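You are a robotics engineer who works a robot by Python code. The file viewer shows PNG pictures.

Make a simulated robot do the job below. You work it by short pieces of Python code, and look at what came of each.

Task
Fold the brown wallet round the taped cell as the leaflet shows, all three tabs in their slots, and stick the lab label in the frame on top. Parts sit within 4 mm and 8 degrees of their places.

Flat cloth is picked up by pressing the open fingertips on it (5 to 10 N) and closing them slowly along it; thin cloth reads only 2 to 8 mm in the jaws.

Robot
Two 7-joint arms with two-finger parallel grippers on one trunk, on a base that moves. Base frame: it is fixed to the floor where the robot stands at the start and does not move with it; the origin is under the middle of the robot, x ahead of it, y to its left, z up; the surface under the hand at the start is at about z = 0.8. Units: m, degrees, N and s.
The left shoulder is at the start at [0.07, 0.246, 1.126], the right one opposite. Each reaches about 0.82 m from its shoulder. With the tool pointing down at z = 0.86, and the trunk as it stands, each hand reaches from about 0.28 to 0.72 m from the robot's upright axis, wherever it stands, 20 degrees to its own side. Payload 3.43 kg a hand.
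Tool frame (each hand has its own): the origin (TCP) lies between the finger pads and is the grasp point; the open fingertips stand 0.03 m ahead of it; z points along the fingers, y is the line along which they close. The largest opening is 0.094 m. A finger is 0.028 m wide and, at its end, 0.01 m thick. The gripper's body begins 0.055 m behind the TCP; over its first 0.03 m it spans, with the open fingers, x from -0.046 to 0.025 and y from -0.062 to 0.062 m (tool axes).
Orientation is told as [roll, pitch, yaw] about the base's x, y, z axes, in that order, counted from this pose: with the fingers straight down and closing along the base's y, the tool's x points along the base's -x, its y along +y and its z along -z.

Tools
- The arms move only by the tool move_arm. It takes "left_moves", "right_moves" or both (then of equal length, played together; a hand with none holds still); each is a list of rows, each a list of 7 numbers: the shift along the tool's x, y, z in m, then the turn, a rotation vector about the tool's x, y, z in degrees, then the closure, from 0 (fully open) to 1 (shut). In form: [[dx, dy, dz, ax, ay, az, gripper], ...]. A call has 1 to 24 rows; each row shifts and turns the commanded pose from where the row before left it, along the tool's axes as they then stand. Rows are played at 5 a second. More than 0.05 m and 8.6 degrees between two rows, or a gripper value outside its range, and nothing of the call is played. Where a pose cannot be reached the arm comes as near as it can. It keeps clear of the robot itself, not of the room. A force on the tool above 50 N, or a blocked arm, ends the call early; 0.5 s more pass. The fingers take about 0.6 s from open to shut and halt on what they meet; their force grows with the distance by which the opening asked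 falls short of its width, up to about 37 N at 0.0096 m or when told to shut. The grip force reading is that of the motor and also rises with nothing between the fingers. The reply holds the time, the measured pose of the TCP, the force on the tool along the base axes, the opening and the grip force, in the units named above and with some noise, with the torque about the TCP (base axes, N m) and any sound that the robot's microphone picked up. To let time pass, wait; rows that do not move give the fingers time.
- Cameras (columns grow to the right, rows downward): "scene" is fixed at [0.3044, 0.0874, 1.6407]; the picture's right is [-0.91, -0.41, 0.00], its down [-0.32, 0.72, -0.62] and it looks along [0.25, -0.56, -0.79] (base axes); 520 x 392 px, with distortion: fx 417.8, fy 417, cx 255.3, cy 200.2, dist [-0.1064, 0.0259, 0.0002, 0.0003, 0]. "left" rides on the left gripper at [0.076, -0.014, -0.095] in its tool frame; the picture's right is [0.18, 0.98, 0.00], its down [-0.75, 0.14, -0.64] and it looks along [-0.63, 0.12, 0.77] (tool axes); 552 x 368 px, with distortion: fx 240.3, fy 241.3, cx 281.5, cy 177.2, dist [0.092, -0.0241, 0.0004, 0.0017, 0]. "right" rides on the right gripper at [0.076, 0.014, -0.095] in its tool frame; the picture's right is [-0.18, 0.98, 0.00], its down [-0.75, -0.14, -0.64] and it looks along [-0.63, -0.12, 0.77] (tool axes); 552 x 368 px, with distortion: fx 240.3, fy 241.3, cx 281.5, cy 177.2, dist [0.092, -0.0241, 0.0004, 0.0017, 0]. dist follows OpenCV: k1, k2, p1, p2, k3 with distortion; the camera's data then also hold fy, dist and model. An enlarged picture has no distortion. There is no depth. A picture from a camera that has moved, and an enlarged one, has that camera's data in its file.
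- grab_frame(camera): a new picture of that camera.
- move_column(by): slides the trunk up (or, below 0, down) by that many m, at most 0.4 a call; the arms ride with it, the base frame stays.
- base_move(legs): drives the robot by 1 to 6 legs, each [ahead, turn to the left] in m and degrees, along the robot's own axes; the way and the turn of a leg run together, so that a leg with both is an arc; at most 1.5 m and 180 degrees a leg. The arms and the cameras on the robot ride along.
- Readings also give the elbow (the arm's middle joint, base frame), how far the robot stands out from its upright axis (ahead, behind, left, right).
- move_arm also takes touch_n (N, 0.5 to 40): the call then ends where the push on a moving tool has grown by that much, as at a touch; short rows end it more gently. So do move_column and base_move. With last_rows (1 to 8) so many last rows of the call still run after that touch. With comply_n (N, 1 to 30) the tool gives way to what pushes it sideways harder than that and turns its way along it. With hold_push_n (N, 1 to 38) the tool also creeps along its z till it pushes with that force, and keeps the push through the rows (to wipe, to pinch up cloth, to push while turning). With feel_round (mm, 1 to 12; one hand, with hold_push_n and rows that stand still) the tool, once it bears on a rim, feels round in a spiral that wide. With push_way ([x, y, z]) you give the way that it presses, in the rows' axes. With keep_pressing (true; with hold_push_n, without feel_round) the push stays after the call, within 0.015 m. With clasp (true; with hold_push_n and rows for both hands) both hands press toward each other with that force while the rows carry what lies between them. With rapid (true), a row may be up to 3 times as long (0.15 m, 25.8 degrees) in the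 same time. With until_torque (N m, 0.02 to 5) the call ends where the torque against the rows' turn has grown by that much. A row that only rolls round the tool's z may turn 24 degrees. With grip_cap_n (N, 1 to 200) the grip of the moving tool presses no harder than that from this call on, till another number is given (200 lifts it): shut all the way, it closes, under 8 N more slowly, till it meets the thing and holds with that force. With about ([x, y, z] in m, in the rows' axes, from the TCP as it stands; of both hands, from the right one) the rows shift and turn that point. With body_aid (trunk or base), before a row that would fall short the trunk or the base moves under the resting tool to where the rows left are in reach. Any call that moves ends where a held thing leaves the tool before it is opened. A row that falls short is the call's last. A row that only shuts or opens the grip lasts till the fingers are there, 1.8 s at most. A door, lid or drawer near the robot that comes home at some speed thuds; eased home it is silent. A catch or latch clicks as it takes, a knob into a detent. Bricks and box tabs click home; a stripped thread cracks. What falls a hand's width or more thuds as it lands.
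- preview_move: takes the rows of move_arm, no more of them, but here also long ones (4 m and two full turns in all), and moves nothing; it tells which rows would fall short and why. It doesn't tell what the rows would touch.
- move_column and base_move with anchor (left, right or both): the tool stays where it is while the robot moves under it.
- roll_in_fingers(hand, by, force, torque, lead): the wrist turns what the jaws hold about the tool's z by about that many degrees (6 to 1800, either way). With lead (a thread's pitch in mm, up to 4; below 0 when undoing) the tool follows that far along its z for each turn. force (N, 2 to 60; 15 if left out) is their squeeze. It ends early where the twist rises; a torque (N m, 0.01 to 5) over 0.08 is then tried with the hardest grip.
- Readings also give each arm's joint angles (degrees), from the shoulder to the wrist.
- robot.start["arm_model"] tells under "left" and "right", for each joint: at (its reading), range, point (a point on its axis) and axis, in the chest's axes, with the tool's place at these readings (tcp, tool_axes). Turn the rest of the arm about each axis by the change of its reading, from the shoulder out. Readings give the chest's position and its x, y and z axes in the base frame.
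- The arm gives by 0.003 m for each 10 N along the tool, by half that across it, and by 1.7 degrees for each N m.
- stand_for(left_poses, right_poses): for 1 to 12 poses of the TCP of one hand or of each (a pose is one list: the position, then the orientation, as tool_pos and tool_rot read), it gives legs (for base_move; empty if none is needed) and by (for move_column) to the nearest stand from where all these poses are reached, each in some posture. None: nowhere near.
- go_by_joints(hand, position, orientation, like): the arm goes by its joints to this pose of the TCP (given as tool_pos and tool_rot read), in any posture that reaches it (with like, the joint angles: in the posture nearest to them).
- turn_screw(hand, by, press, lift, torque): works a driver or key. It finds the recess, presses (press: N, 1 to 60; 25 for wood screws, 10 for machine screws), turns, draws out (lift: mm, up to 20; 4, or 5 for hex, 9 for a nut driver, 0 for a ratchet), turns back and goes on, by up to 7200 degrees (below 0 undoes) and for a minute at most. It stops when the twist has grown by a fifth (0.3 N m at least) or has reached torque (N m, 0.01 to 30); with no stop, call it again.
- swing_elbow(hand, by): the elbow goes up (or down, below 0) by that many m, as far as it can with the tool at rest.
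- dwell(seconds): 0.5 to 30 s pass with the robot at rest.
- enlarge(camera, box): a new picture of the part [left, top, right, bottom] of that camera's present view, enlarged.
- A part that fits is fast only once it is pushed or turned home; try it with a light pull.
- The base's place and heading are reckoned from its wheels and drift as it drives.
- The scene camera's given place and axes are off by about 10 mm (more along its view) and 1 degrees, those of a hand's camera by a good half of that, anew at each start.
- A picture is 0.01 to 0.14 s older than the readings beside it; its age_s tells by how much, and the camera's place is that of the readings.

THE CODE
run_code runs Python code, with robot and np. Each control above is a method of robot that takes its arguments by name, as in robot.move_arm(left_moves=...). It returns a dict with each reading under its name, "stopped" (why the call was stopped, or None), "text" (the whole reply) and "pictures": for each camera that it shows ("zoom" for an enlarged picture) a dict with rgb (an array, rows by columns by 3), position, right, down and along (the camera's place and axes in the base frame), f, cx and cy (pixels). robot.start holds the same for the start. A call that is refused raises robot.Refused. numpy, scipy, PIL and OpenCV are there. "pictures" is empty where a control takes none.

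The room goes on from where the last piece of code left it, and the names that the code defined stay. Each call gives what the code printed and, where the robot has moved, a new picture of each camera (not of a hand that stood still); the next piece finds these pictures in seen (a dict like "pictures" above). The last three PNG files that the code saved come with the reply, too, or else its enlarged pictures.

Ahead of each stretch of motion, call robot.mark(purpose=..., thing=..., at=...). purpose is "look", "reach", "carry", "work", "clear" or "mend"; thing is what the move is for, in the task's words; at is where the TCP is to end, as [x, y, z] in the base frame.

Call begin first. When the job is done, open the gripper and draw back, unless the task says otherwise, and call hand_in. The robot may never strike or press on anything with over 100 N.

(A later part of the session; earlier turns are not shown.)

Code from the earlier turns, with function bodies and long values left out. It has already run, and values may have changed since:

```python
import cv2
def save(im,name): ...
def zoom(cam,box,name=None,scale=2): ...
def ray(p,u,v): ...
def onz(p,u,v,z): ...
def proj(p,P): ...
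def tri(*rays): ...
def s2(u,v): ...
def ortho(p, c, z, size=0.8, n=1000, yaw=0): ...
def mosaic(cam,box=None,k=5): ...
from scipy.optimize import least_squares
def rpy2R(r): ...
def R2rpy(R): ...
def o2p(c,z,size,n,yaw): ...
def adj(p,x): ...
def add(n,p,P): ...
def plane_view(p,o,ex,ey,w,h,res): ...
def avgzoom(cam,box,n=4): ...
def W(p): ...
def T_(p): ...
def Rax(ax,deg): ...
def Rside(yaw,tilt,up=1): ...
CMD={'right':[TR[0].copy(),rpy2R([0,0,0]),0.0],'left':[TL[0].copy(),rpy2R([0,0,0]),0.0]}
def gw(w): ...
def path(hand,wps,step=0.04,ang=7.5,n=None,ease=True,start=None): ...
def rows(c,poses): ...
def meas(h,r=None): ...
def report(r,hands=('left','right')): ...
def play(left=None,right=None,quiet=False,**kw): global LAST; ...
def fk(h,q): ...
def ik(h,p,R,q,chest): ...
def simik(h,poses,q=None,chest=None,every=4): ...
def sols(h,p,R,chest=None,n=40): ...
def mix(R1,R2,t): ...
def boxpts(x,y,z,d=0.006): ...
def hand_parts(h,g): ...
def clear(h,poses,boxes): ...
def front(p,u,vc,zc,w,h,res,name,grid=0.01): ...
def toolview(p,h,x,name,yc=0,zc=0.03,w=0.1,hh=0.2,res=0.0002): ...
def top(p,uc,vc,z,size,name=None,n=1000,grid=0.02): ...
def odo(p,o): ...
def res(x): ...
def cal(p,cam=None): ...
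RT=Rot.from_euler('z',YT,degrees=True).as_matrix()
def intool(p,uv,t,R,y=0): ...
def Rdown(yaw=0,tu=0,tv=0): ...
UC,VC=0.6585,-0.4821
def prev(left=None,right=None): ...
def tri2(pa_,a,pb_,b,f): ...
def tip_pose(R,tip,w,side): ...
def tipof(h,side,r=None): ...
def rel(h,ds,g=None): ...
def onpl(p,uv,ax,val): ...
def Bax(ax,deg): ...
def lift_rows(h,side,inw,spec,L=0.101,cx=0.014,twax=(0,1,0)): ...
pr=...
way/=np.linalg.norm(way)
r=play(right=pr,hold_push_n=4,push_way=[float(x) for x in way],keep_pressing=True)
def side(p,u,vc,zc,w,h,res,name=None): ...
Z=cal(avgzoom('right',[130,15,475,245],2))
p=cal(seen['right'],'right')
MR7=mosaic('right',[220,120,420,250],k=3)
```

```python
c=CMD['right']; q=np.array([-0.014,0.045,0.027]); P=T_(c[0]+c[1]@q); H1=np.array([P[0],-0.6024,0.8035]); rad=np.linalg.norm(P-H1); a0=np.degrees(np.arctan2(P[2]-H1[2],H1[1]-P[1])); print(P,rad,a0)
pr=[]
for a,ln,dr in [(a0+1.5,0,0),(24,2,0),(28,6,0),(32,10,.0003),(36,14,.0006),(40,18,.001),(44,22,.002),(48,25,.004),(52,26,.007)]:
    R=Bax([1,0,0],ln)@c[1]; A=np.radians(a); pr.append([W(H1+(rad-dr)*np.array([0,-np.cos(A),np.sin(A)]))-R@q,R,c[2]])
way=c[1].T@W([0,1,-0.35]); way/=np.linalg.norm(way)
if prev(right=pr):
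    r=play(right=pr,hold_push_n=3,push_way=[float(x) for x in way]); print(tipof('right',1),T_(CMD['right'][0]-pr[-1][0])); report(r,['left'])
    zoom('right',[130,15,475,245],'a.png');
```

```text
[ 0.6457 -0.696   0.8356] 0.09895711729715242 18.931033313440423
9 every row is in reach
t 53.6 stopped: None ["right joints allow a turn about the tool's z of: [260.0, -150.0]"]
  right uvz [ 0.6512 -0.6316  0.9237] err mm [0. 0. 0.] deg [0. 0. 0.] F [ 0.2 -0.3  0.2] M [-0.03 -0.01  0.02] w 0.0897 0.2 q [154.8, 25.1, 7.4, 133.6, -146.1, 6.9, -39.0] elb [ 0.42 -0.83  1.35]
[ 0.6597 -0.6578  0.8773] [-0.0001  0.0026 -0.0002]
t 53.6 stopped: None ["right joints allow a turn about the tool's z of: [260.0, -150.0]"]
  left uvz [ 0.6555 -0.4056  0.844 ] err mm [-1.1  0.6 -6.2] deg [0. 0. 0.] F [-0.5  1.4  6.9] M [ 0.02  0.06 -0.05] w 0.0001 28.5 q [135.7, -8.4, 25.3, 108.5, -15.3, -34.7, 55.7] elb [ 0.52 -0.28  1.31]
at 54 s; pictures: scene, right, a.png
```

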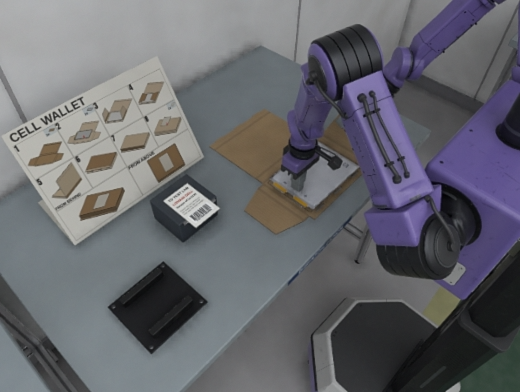

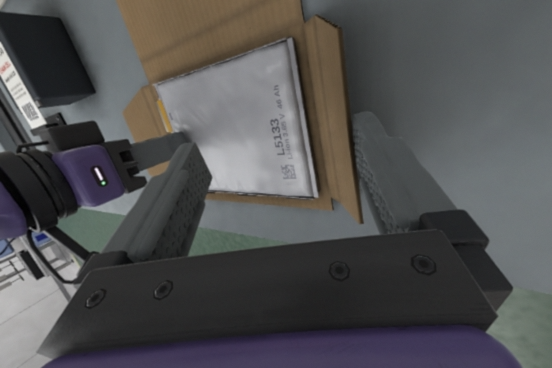

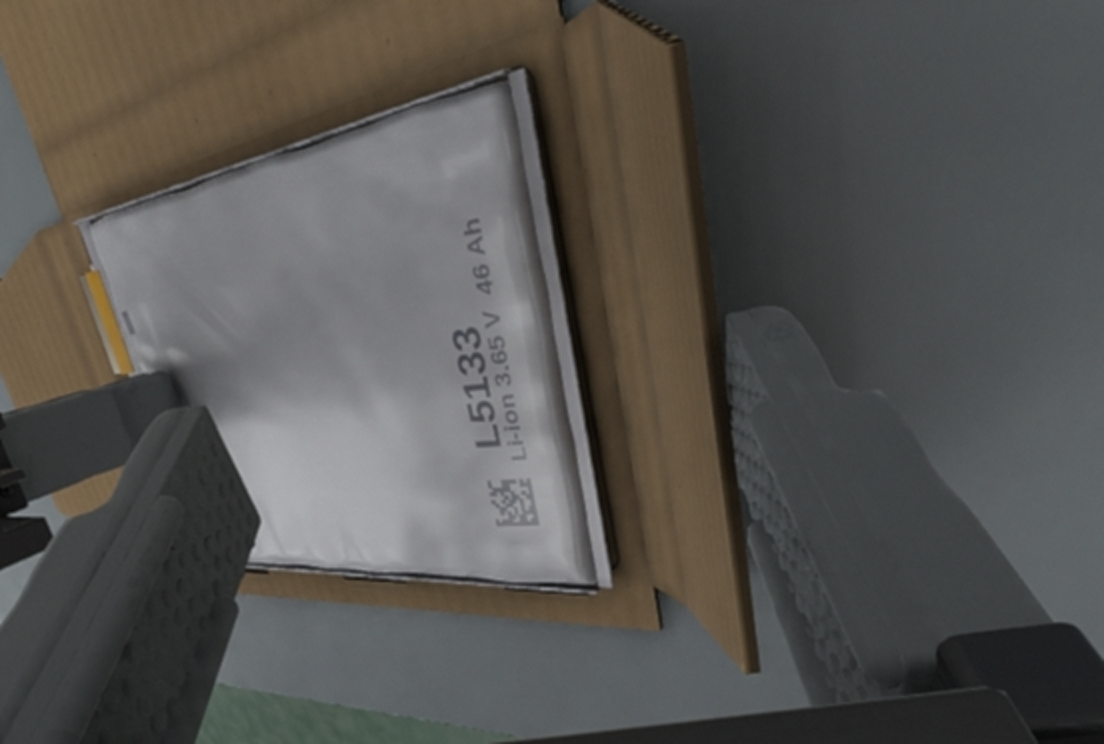

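```python
def chain(s,a1,a2,l1=0.021,l2=0.0795):
    "s=-1 right flap, +1 left flap; returns (v,z) of hinge1, hinge2, tip"
    h=np.array([VC+s*0.1203,0.803]); a=np.radians(a1); b=np.radians(a1+a2)
    h2=h+l1*np.array([s*np.cos(a),np.sin(a)]); return h,h2,h2+l2*np.array([s*np.cos(b),np.sin(b)])
def fitflap(s,ob,x0=(40,30)):
    U={'tf':(2,.7127),'tn':(2,.604),'hf':(1,.7373),'hn':(1,.579)}
    f=lambda x:np.concatenate([proj(p,W([U[k][1],*chain(s,*x)[U[k][0]]]))-np.array(uv) for p,k,uv in ob])
    o=least_squares(f,x0); print('angles',o.x,'res',o.fun.round(1),chain(s,*o.x)[1:]); return o.x
Z=cal(avgzoom('right',[130,15,475,245],2))
fitflap(-1,[(Z,'tf',s2(672,42)),(Z,'tn',s2(748,672)),(Z,'hf',s2(597,3)),(Z,'hn',s2(688,603))])
print(RT.T@CMD['right'][1])
R1=Bax([0,1,0],-12)@Rside(90,58,-1)
pr=path('right',[tip_pose(mix(CMD['right'][1],R1,.5),[UC,-0.632,0.877],0.08,1),tip_pose(R1,[UC,-0.605,0.877],0.07,1),tip_pose(R1,[UC,-0.585,0.872],0.07,1)],step=0.012)
if prev(right=pr): r=play(right=pr); print(tipof('right',1))
Z=cal(zoom('right',[130,0,475,230],'a.png'),'right'); ZS=cal(zoom('scene',[290,110,380,190],'b.png'),'scene')
```

```text
angles [40.4935 20.4196] res [-0.7 -1.4  1.6  7.3  1.5 -4.4  1.7  4.8] (array([-0.6184,  0.8166]), array([-0.657 ,  0.8861]))
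[[ 0.94   -0.0359  0.3394]
 [-0.1917 -0.8783  0.438 ]
 [ 0.2823 -0.4768 -0.8325]]
7 every row is in reach
t 55.5 stopped: None ["right joints allow a turn about the tool's z of: [140.0, -140.0]"]
  right uvz [ 0.6477 -0.5715  0.915 ] err mm [-1.7 -0.3 -0. ] deg [0.2 0.1 0.1] F [-0.3  0.1  0.5] M [0.01 0.   0.02] w 0.0711 0.5 q [148.0, 15.4, 14.0, 126.9, -140.0, 19.4, -50.3] elb [ 0.46 -0.78  1.35]
[ 0.6568 -0.5856  0.8716]
at 55 s; pictures: scene, right, a.png, b.png
```

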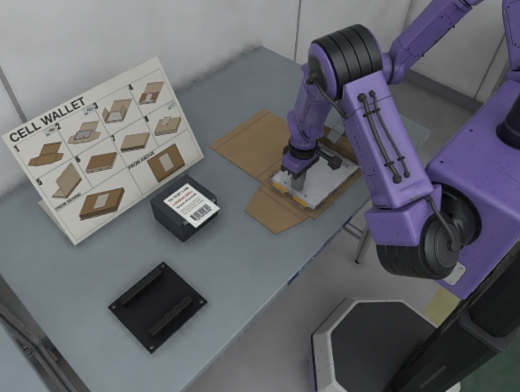

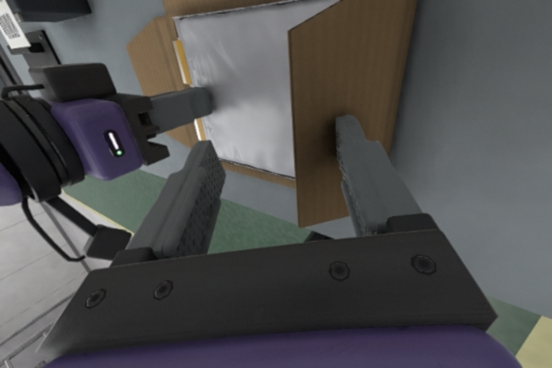

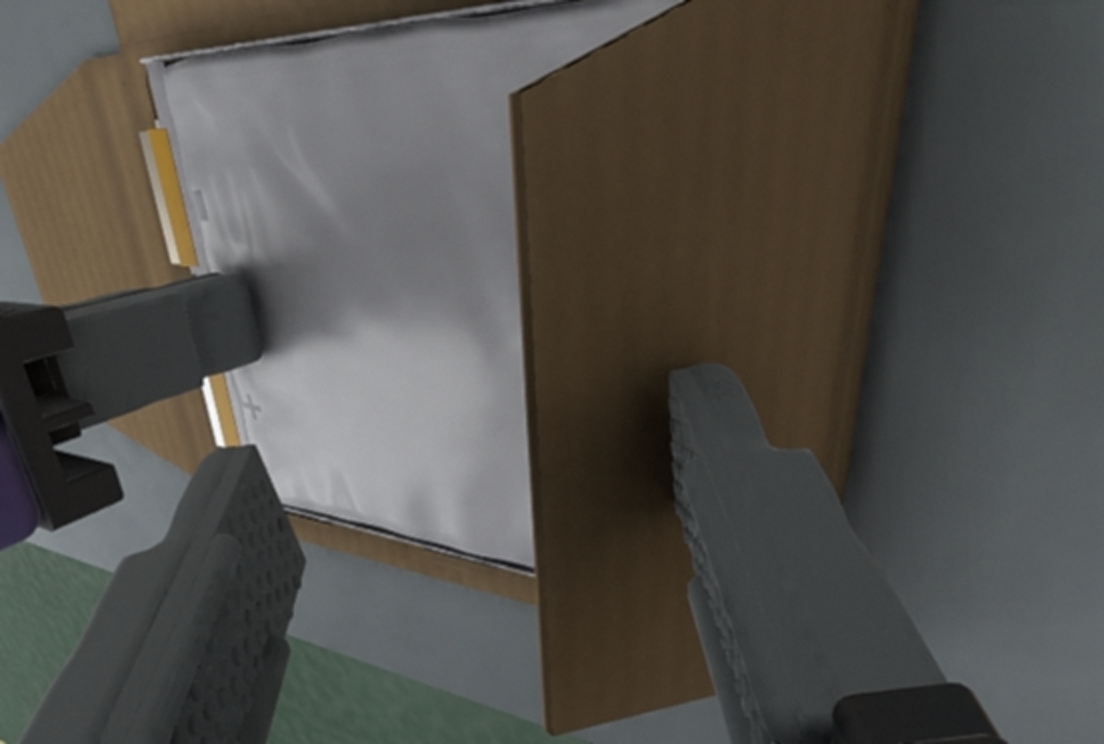

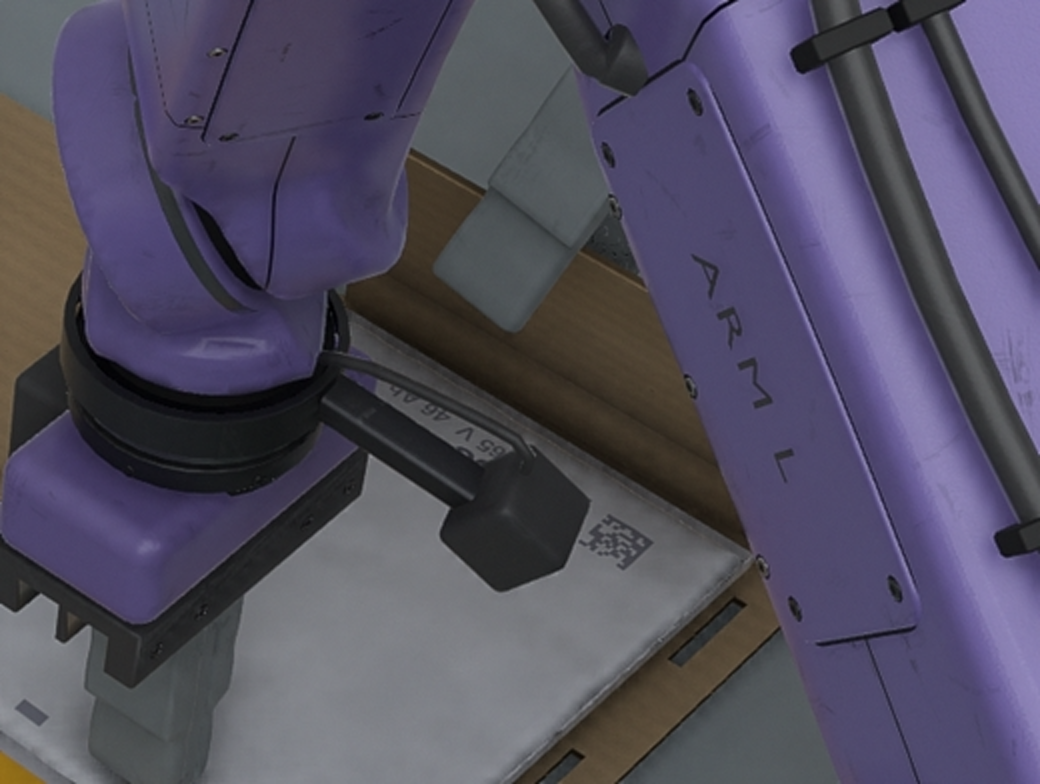

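```python
fitflap(-1,[(Z,'tf',s2(510,95)),(Z,'tn',s2(545,730))],(70,45))
R2=Bax([0,1,0],-4)@Rside(90,60,-1)
pr=path('right',[tip_pose(R1,[UC,-0.563,0.857],0.06,1),tip_pose(R2,[UC,-0.552,0.840],0.05,1)],step=0.009)
if prev(right=pr): r=play(right=pr); print(tipof('right',1))
Z=cal(zoom('right',[130,0,475,230],'a.png'),'right'); ZS=cal(zoom('scene',[310,135,380,190],'b.png'),'scene')
```

```text
angles [86.5316 28.5672] res [ 0.1 -0.2 -0.1 -0. ] (array([-0.6037,  0.824 ]), array([-0.5699,  0.896 ]))
7 every row is in reach
t 57.8 stopped: None ["right joints allow a turn about the tool's z of: [80.0, -150.0]"]
  right uvz [ 0.6541 -0.5448  0.8785] err mm [-1.7  0.5  0.1] deg [-0.   0.   0.1] F [-0.6 -0.5  0.8] M [0.02 0.02 0.03] w 0.0492 0.4 q [140.6, 4.2, 15.0, 118.6, -139.5, 26.5, -44.9] elb [ 0.49 -0.72  1.33]
[ 0.6568 -0.5511  0.8403]
at 58 s; pictures: scene, right, a.png, b.png
```

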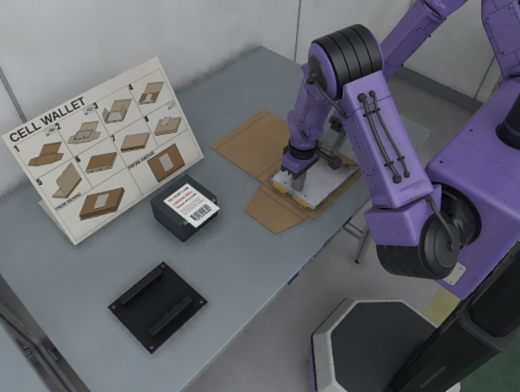

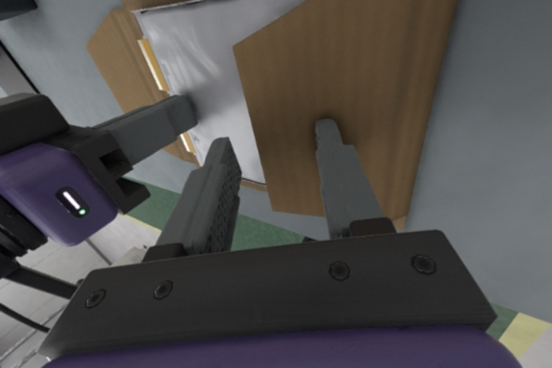

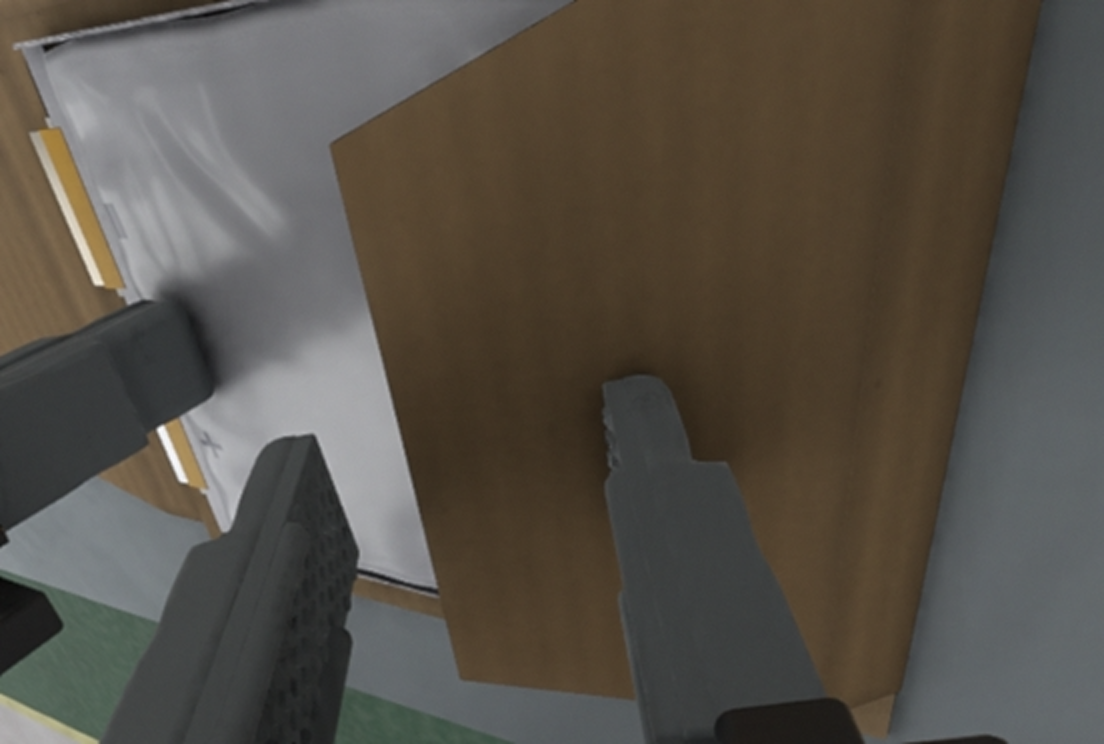

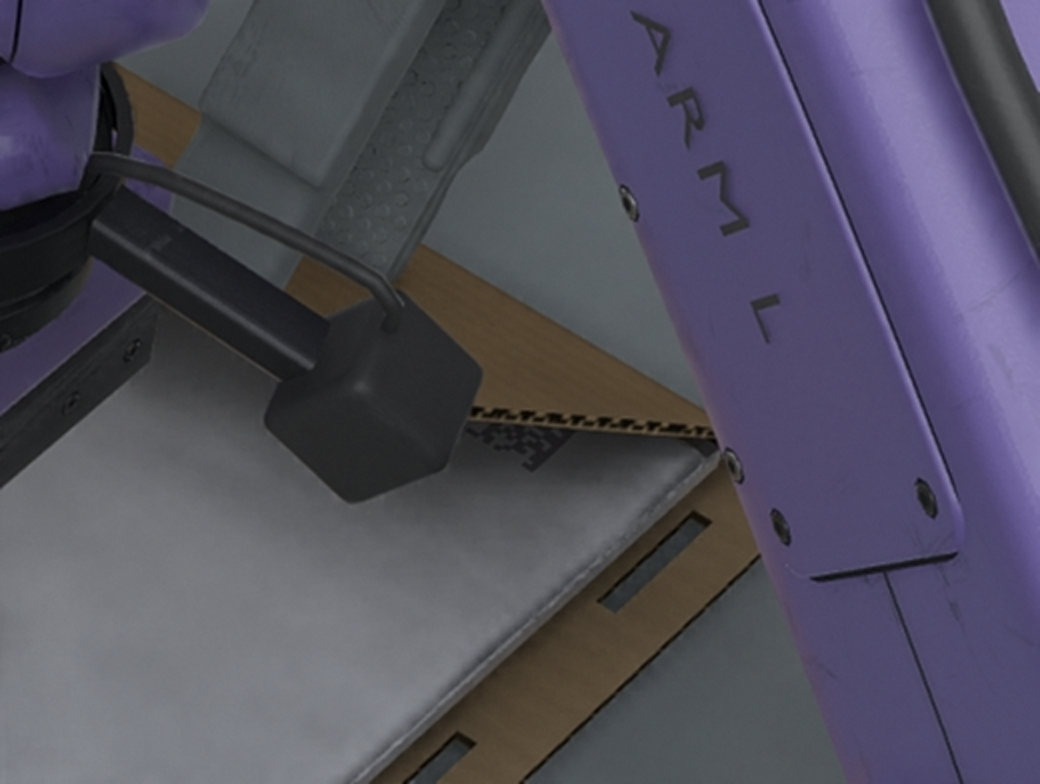

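```python
def chain3(s,a1,a2,k,out=0):
    U={'tf':(2,.7127),'tn':(2,.604),'hf':(1,.7373),'hn':(1,.579)}[k]; b=np.radians(a1+a2)
    return W([U[1],*(chain(s,a1,a2)[U[0]]+out*np.array([s*np.sin(b),-np.cos(b)]))])
def fitflap(s,ob,x0=(40,30),out=0):
    f=lambda x:np.concatenate([proj(p,chain3(s,*x,k,out))-np.array(uv) for p,k,uv in ob])
    o=least_squares(f,x0); print('angles',o.x,'res',o.fun.round(1),chain(s,*o.x)[1:]); return o.x
fitflap(-1,[(Z,'tf',s2(331,146)),(Z,'tn',s2(460,679))],(100,65),0.003)
print(onpl(Z,s2(331,146),0,.7127),onpl(Z,s2(460,679),0,.604),onpl(Z,s2(893,693),0,.579))
```

```text
angles [132.838   20.6555] res [-0.2 -1.5  0.   0.5] (array([-0.5881,  0.8184]), array([-0.517 ,  0.8539]))
[ 0.7127 -0.5205  0.8591] [ 0.604  -0.5182  0.8563] [ 0.579  -0.6013  0.8012]
at 58 s; pictures: none, as the robot has not moved
```

```python
MS8=mosaic('scene',[250,125,380,230]); top(cal(MS8),0.66,-0.48,0.8035,0.3,'a.png',grid=0.01)
ML8=mosaic('left',[0,0,200,260],k=3); save(ML8['rgb'][:950,:750],'b.png')
MR8=mosaic('right',[200,0,480,250],k=3); save(MR8['rgb'][50:850,700:1550],'c.png')
```

```text
at 58 s; pictures: a.png, b.png, c.png
```

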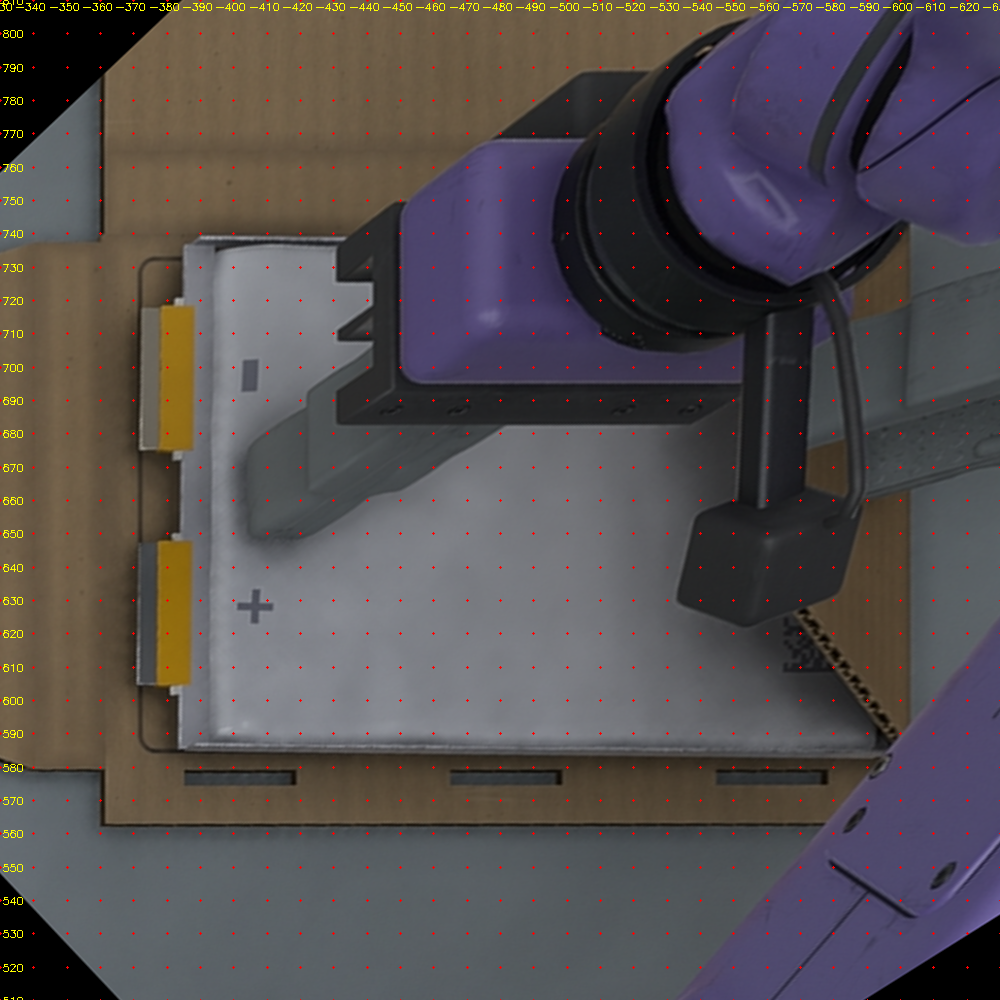

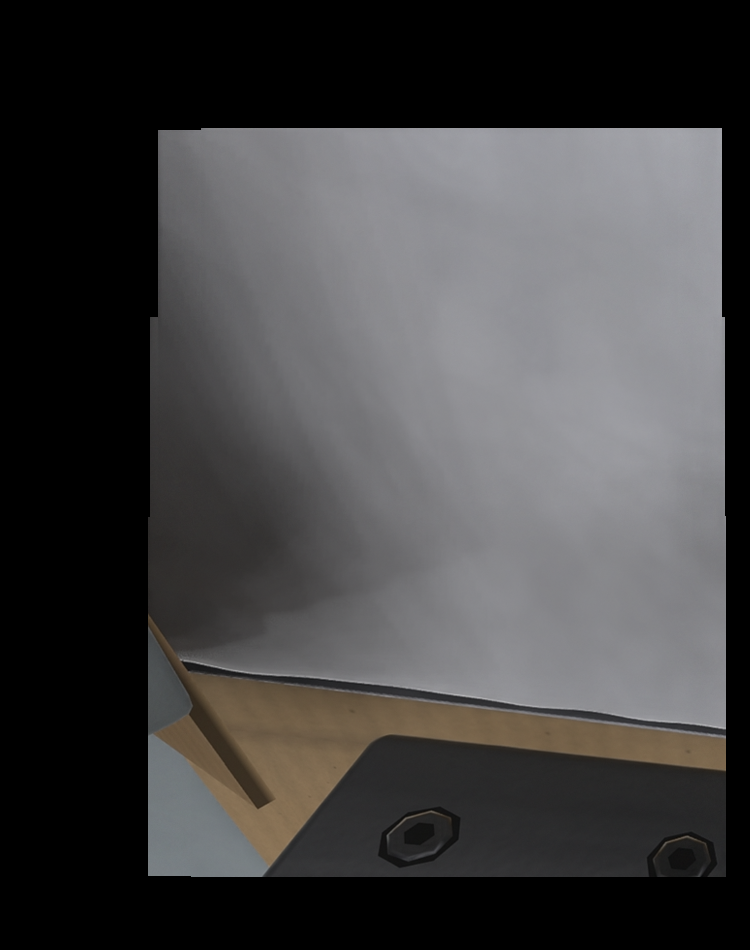

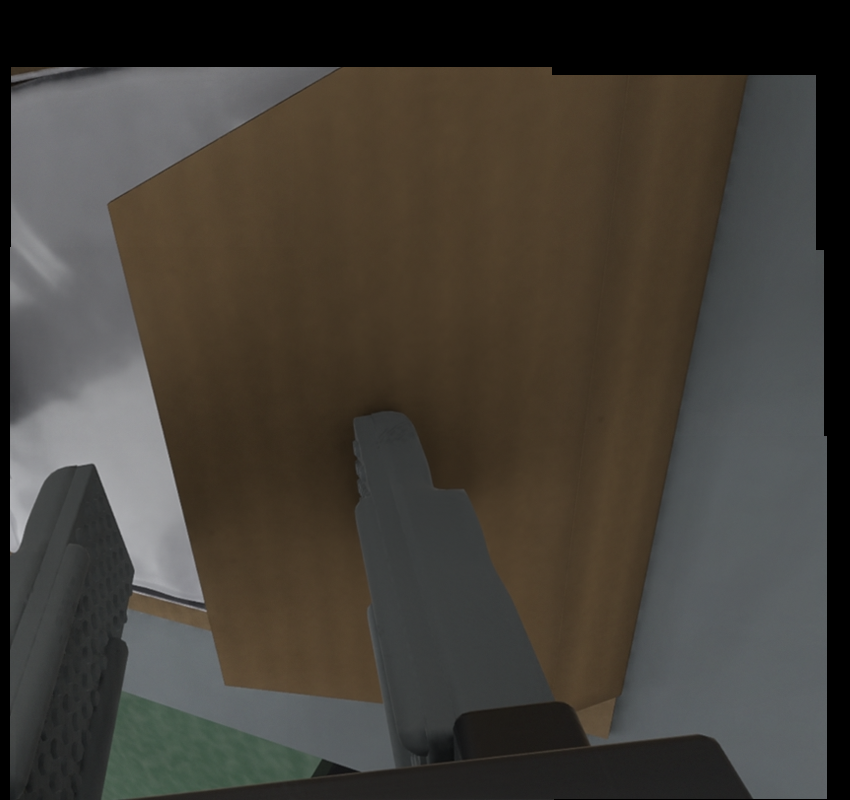

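```python
def flap_pose(s,a1,a2,relang,w,ov=0.0035,gap=0,u=UC):
    "inner pad against the flap's free edge; ov: pad below the flap's underside"
    th=a1+a2-90+relang; R=Rside(90,th,-1) if s<0 else Rside(-90,th,-1)
    tip=np.array([u,*chain(s,a1,a2)[2]])+RT.T@R@np.array([0,-gap,ov])
    return tip_pose(R,tip,w,-1)
p1=flap_pose(-1,131,21.5,6,0.05,gap=0.002)
print(T_(p1[0]+p1[1]@[0,0.025,0.03]),T_(p1[0]+p1[1]@[0,-0.025,0.03]))
pr=path('right',[p1],n=4); pr2=[flap_pose(-1,131-63*t,21.5+82.5*t,6+4*min(1,3*t),0.05) for t in np.linspace(0.08,1,12)]
prev(right=pr+pr2)
r=play(right=pr); print(tipof('right',1),tipof('right',-1))
Z=cal(zoom('right',[160,20,460,220],'a.png'),'right')
```

```text
[ 0.6585 -0.5615  0.8347] [ 0.6585 -0.515   0.853 ]
16 every row is in reach
t 59.0 stopped: None ["right joints allow a turn about the tool's z of: [20.0, -150.0]"]
  right uvz [ 0.6571 -0.5484  0.8726] err mm [-1.4  0.8  0.8] deg [ 0.1 -0.1 -0.1] F [ 0.5 -0.9  0.2] M [-0.02 -0.03  0.03] w 0.0492 0.0 q [142.7, -9.1, 11.8, 114.8, -142.8, 34.4, -36.3] elb [ 0.48 -0.66  1.34]
[ 0.6571 -0.5603  0.8357] [ 0.6572 -0.5145  0.8538]
at 59 s; pictures: scene, right, a.png
```

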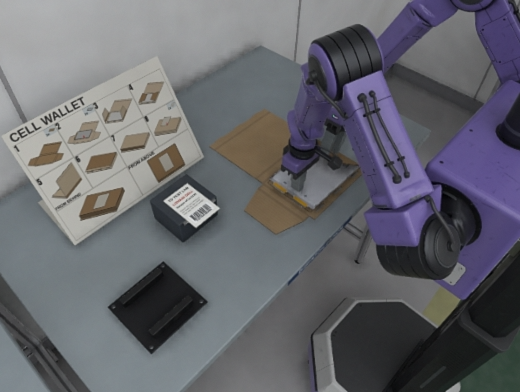

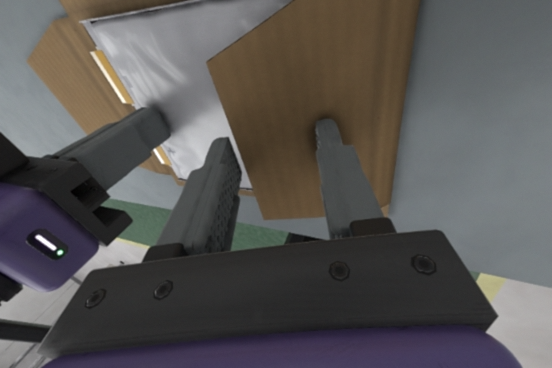

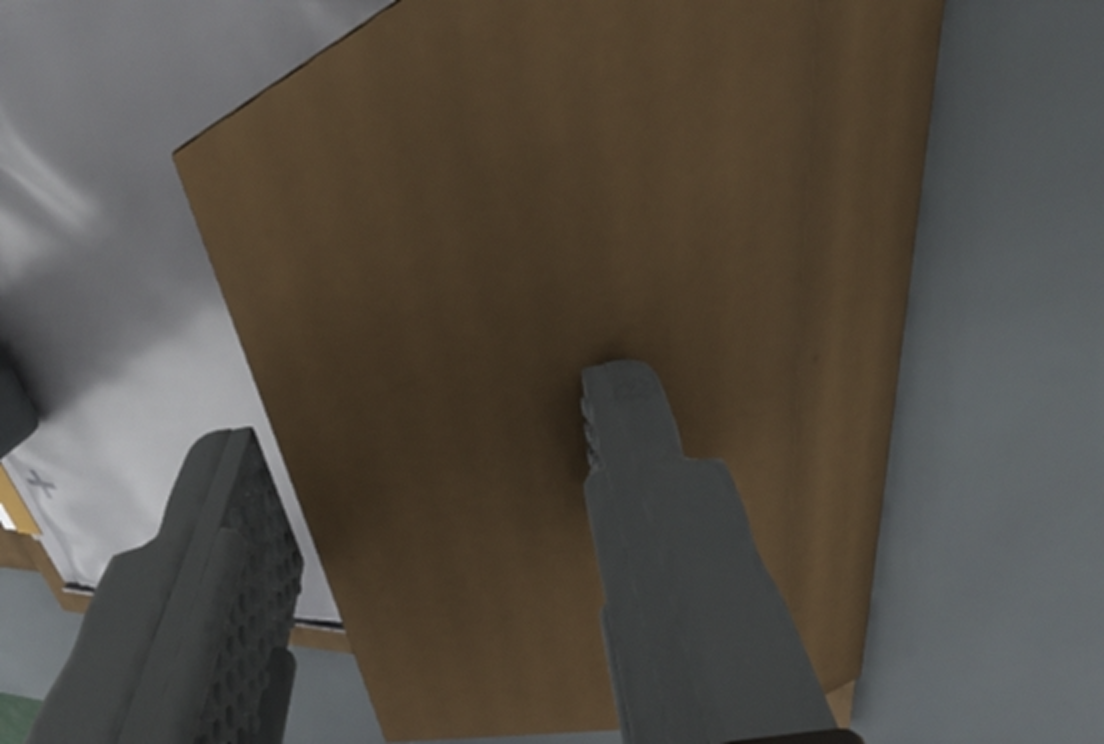

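```python
a=fitflap(-1,[(Z,'tf',s2(173,155)),(Z,'tn',s2(387,741))],(130,25),0.003)
t,R=meas('right')
for P in (onpl(Z,s2(173,155),0,.7127),onpl(Z,s2(387,741),0,.604)): print(P,R.T@(W(P)-t))
```

```text
angles [144.6752   2.1613] res [ 0.7 -3.3  1.4  1.3] (array([-0.5853,  0.8151]), array([-0.5187,  0.8586]))
[ 0.7127 -0.5222  0.8639] [ 0.0556 -0.0213  0.0179]
[ 0.604  -0.5196  0.8607] [-0.0532 -0.0224  0.0216]
at 59 s; pictures: none, as the robot has not moved
```

```python
pr2=[flap_pose(-1,131,21.5,6,0.05,gap=-0.001)]+[flap_pose(-1,131-63*t,21.5+82.5*t,7+3*min(1,3*t),0.05,gap=-0.001) for t in np.linspace(0.1,1,10)]
r=play(right=pr2,touch_n=10); print(tipof('right',1),tipof('right',-1)); report(r,['left'])
Z=cal(zoom('right',[160,20,490,240],'a.png'),'right');ZS=cal(zoom('scene',[310,135,380,190],'b.png'),'scene')
```

```text
t 61.7 stopped: None ["right joints allow a turn about the tool's z of: [0.0, -160.0]"]
  right uvz [ 0.6575 -0.5511  0.8728] err mm [-1.   5.5 11.9] deg [11.4 -0.  -0.1] F [-0.4 -0.4  0.2] M [0.   0.   0.01] w 0.0495 0.3 q [144.9, -15.2, 14.6, 112.7, -162.1, 33.6, -12.4] elb [ 0.47 -0.63  1.34]
[ 0.6574 -0.5706  0.8392] [ 0.6575 -0.5218  0.8472]
t 61.7 stopped: None ["right joints allow a turn about the tool's z of: [0.0, -160.0]"]
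  left uvz [ 0.6555 -0.4056  0.844 ] err mm [-1.1  0.6 -6.2] deg [-0.1 -0.   0.1] F [-0.2  0.9  7.7] M [ 0.06  0.14 -0.01] w 0.0001 28.5 q [135.7, -8.5, 25.2, 108.5, -15.1, -34.7, 55.6] elb [ 0.52 -0.28  1.31]
at 62 s; pictures: scene, right, a.png, b.png
```

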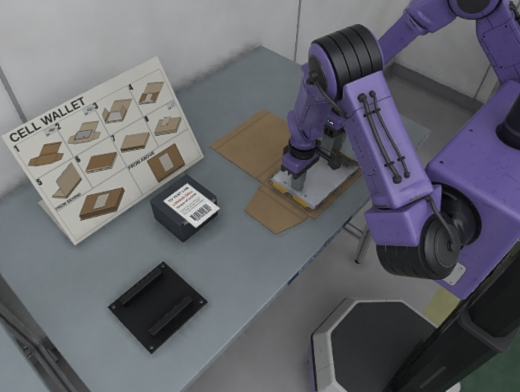

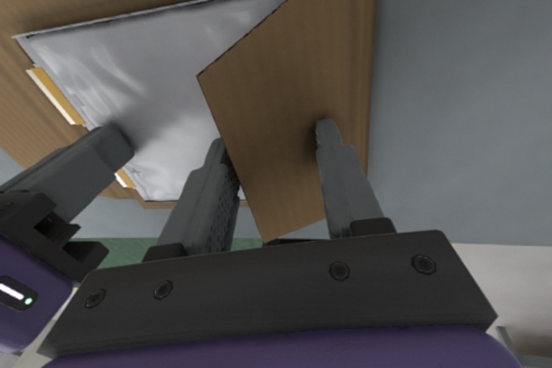

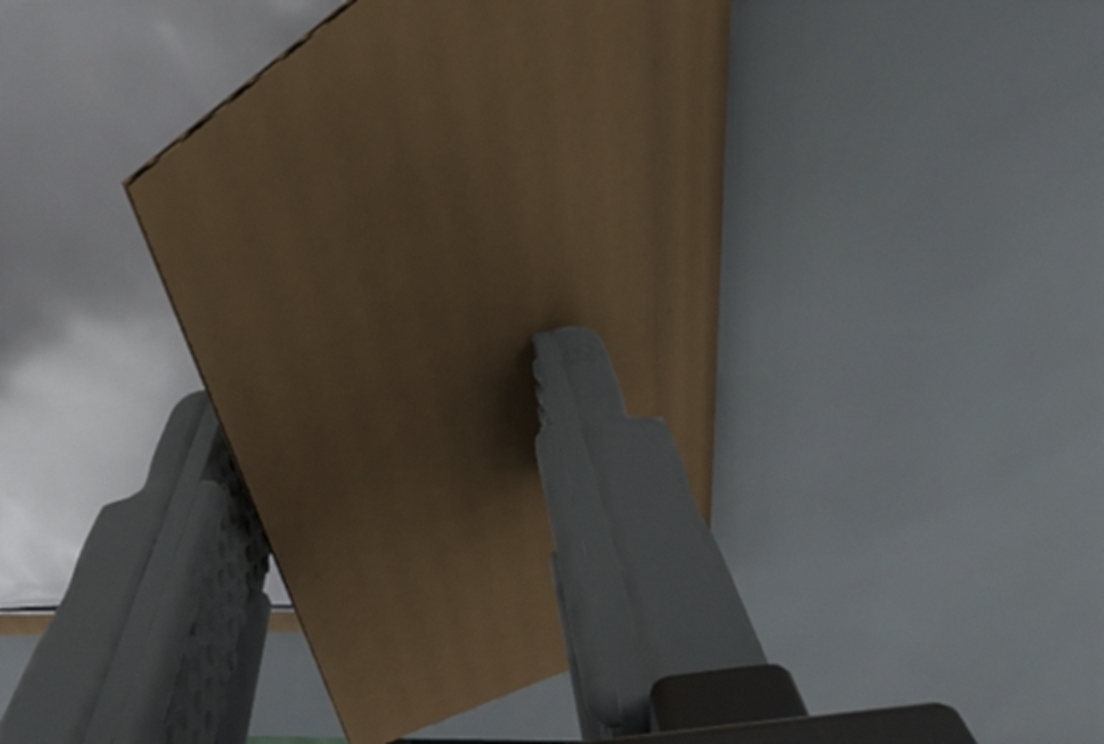

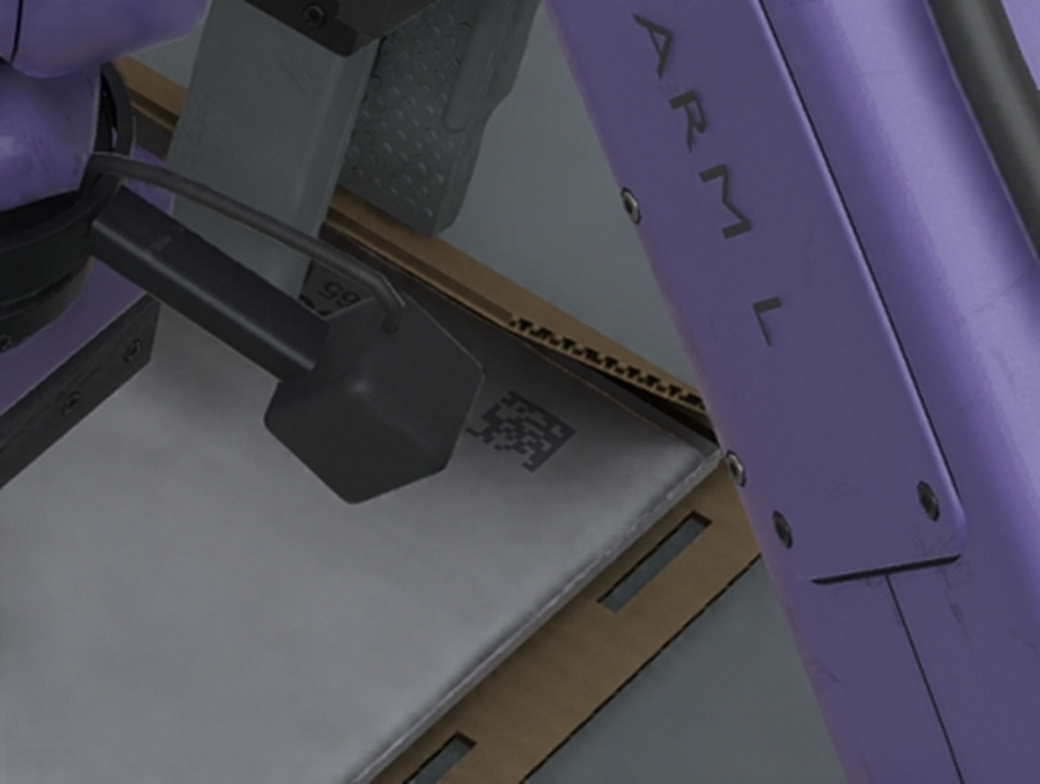

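```python
print(r['text'])
a=fitflap(-1,[(Z,'tf',s2(128,185)),(ZS,'tn',s2(517,316))],(110,45),0.003)
print(T_(tri(ray(ZS,*s2(517,316)),ray(cal(seen['right'],'right'),264,243))[0]))
print(robot.preview_move(right_moves=[[0,0,0,0,0,0,CMD['right'][2]]])['text'])
cmd_old=list(CMD['right'])
CMD['right'][0],CMD['right'][1]=meas('right')
prev(right=pr2[-3:])
for tw in (-8,-15):
    pp_=[]
    for i,p in enumerate(pr2[-4:]):
        q=np.array([0,-0.025,0.025]); R=Bax([0,1,0],tw*(i+1)/4)@p[1]; pp_.append([p[0]+p[1]@q-R@q,R,p[2]])
    prev(right=pp_)
```

```text
clock: 61.7
left_tool_pos: [0.4849, -0.5993, 0.844]
left_tool_rot: [0.0, -0.1, -19.2]
left_contact_force: [0.1, 0.9, 7.7]
left_still pressing with: 7
left_torque: [0.1, 0.11, -0.01]
left_gripper_width: 0.0001
left_grasp_force: 28.5
left_joint angles: [135.7, -8.5, 25.2, 108.5, -15.1, -34.7, 55.6]
left_elbow: [0.3988, -0.4311, 1.3102]
right_tool_pos: [0.4387, -0.7372, 0.8728]
right_tool_rot: [-9.4, 0.0, 160.6]
right_contact_force: [-0.5, -0.2, 0.2]
right_torque: [0.0, 0.0, 0.01]
right_gripper_width: 0.0495
right_grasp_force: 0.3
right_joint angles: [144.9, -15.2, 14.6, 112.7, -162.1, 33.6, -12.4]
right_elbow: [0.2391, -0.7492, 1.3366]
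right joints allow a turn about the tool's z of: [0.0, -160.0]
trunk travel left (down, up): [-0.705, 0.135]
robot x, y, heading: [0.058, -0.5066, -20.7]
stands out: [0.541, 0.272, 0.309, 0.313]
chest position: [0.0592, -0.5053, 1.1249]
chest axes: [[0.9346, -0.3556, 0.0006], [0.3556, 0.9346, 0.0], [-0.0006, 0.0002, 1.0]]
angles [134.9256   2.1617] res [ 0.6  0.7 -1.1 -0. ] (array([-0.5876,  0.8179]), array([-0.5293,  0.872 ]))
[ 0.6043 -0.5312  0.8735]
every row is in reach
3 right hand would fall short: row 1 (row 1: the arm would meet the robot's body; short by 0.008 m and 8.0 degrees; another posture of the arm reaches the last pose; with body_aid the robot looks for a place from which the rows are in reach)
4 right hand would fall short: row 1, 4 (row 1: the arm would meet the robot's body; short by 0.006 m and 6.0 degrees; another posture of the arm reaches the last pose; with body_aid the robot looks for a place from which the rows are in reach)
4 right hand would fall short: row 1, 3, 4 (row 1: the arm would meet the robot's body; short by 0.006 m and 7.0 degrees; another posture of the arm reaches the last pose; with body_aid the robot looks for a place from which the rows are in reach)
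at 62 s; pictures: scene
```

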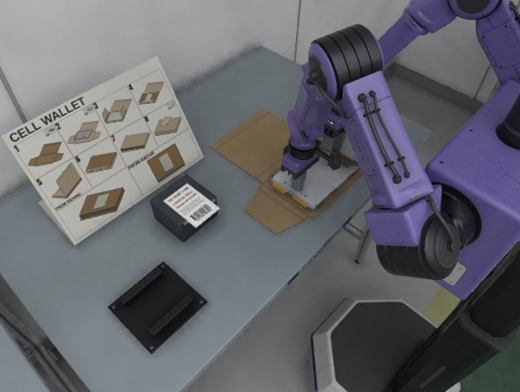

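```python
ML9=mosaic('left',[0,130,200,368],k=4); side(cal(ML9),0.7373,-0.58,0.82,0.08,0.06,0.00008,'a.png')
MR9=mosaic('right',[180,0,400,250],k=3); save(MR9['rgb'][50:850,600:1350],'b.png')
MS9=mosaic('scene',[300,130,380,200],k=6); side(cal(MS9),0.579,-0.56,0.84,0.14,0.12,0.00014,'c.png');
```

```text
at 62 s; pictures: a.png, b.png, c.png
```

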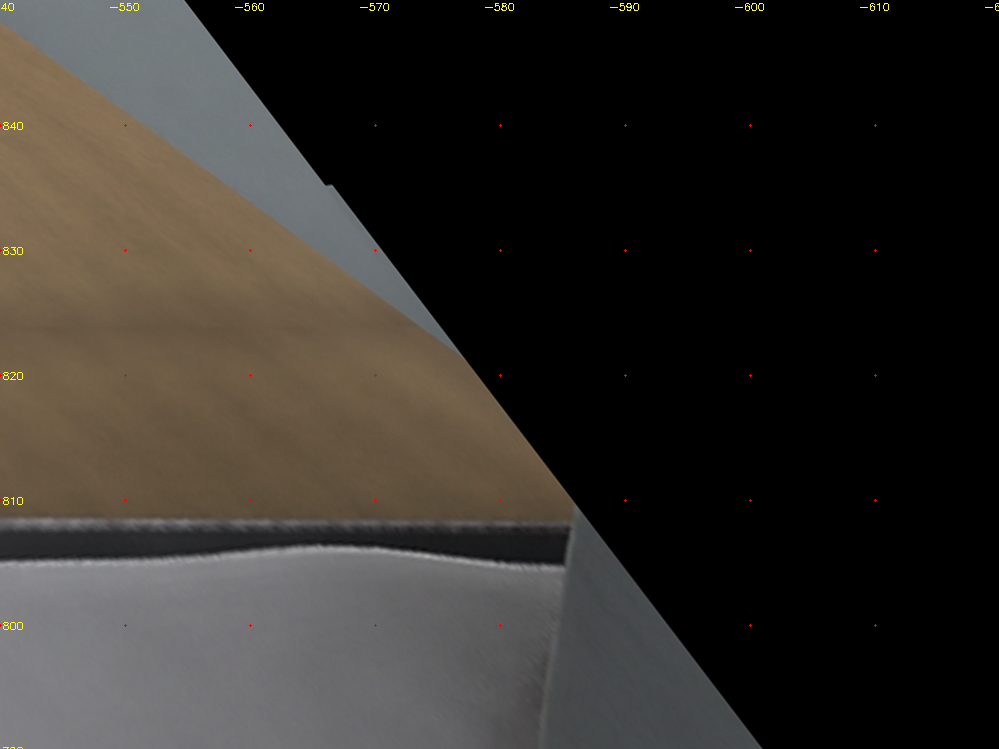

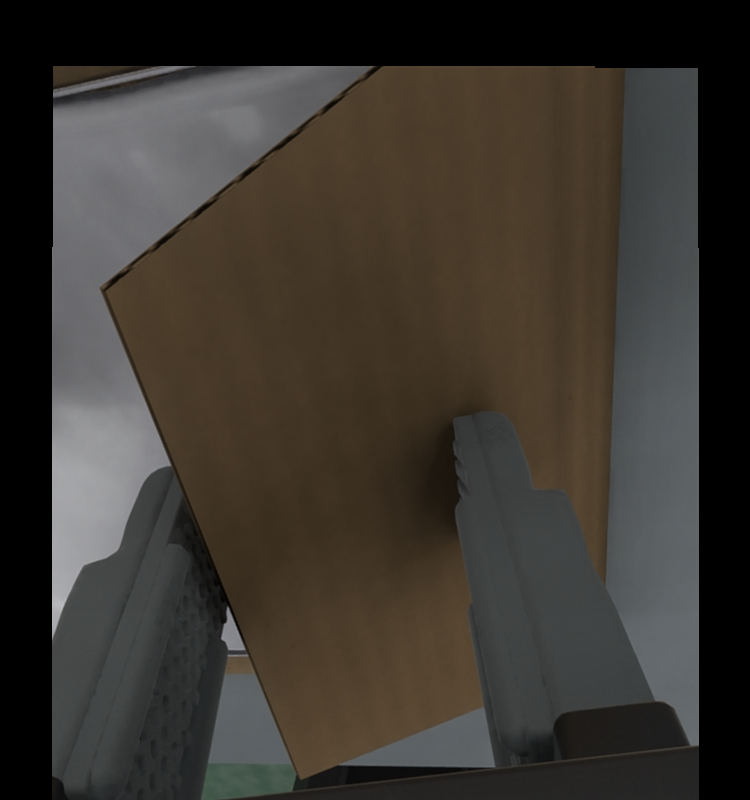

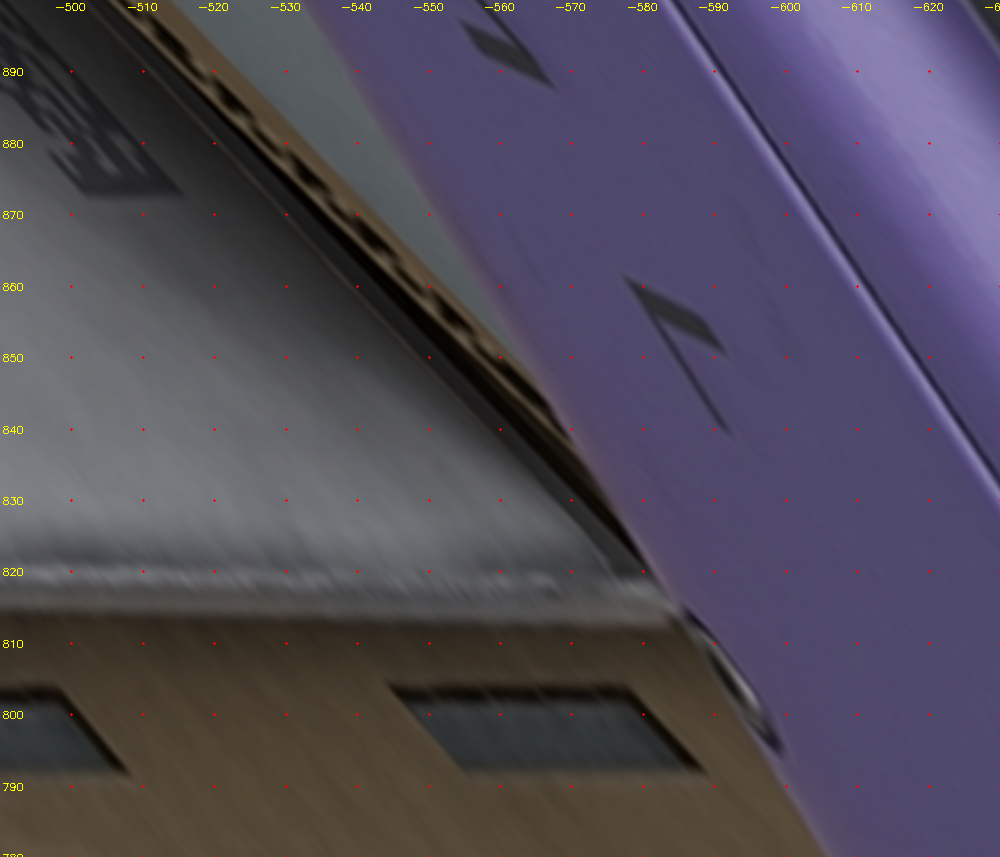

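```python
robot.mark(purpose='mend',thing='right side flap of the wallet',at=list(W([UC,-0.58,0.85])))
pr=path('right',[tip_pose(Rside(90,55,-1),[UC,-0.521,0.875],0.094,-1)],n=7)
if prev(right=pr): r=play(right=pr); print(tipof('right',1),tipof('right',-1))
Z=cal(zoom('right',[120,20,450,240],'a.png'),'right');ZS=cal(zoom('scene',[310,125,380,180],'b.png'),'scene')
```

```text
7 every row is in reach
t 63.6 stopped: None ["right joints allow a turn about the tool's z of: [100.0, -140.0]"]
  right uvz [ 0.658  -0.5764  0.8718] err mm [-0.5  0.3 -0.8] deg [-0.4 -0.1  0.1] F [-0.2 -1.1  0.3] M [-0.03 -0.02  0.  ] w 0.0943 0.1 q [137.5, 7.6, 9.1, 115.4, -142.0, 37.1, -52.2] elb [ 0.5  -0.75  1.32]
[ 0.6581 -0.5982  0.8203] [ 0.6579 -0.5206  0.8739]
at 64 s; pictures: scene, right, a.png, b.png
```

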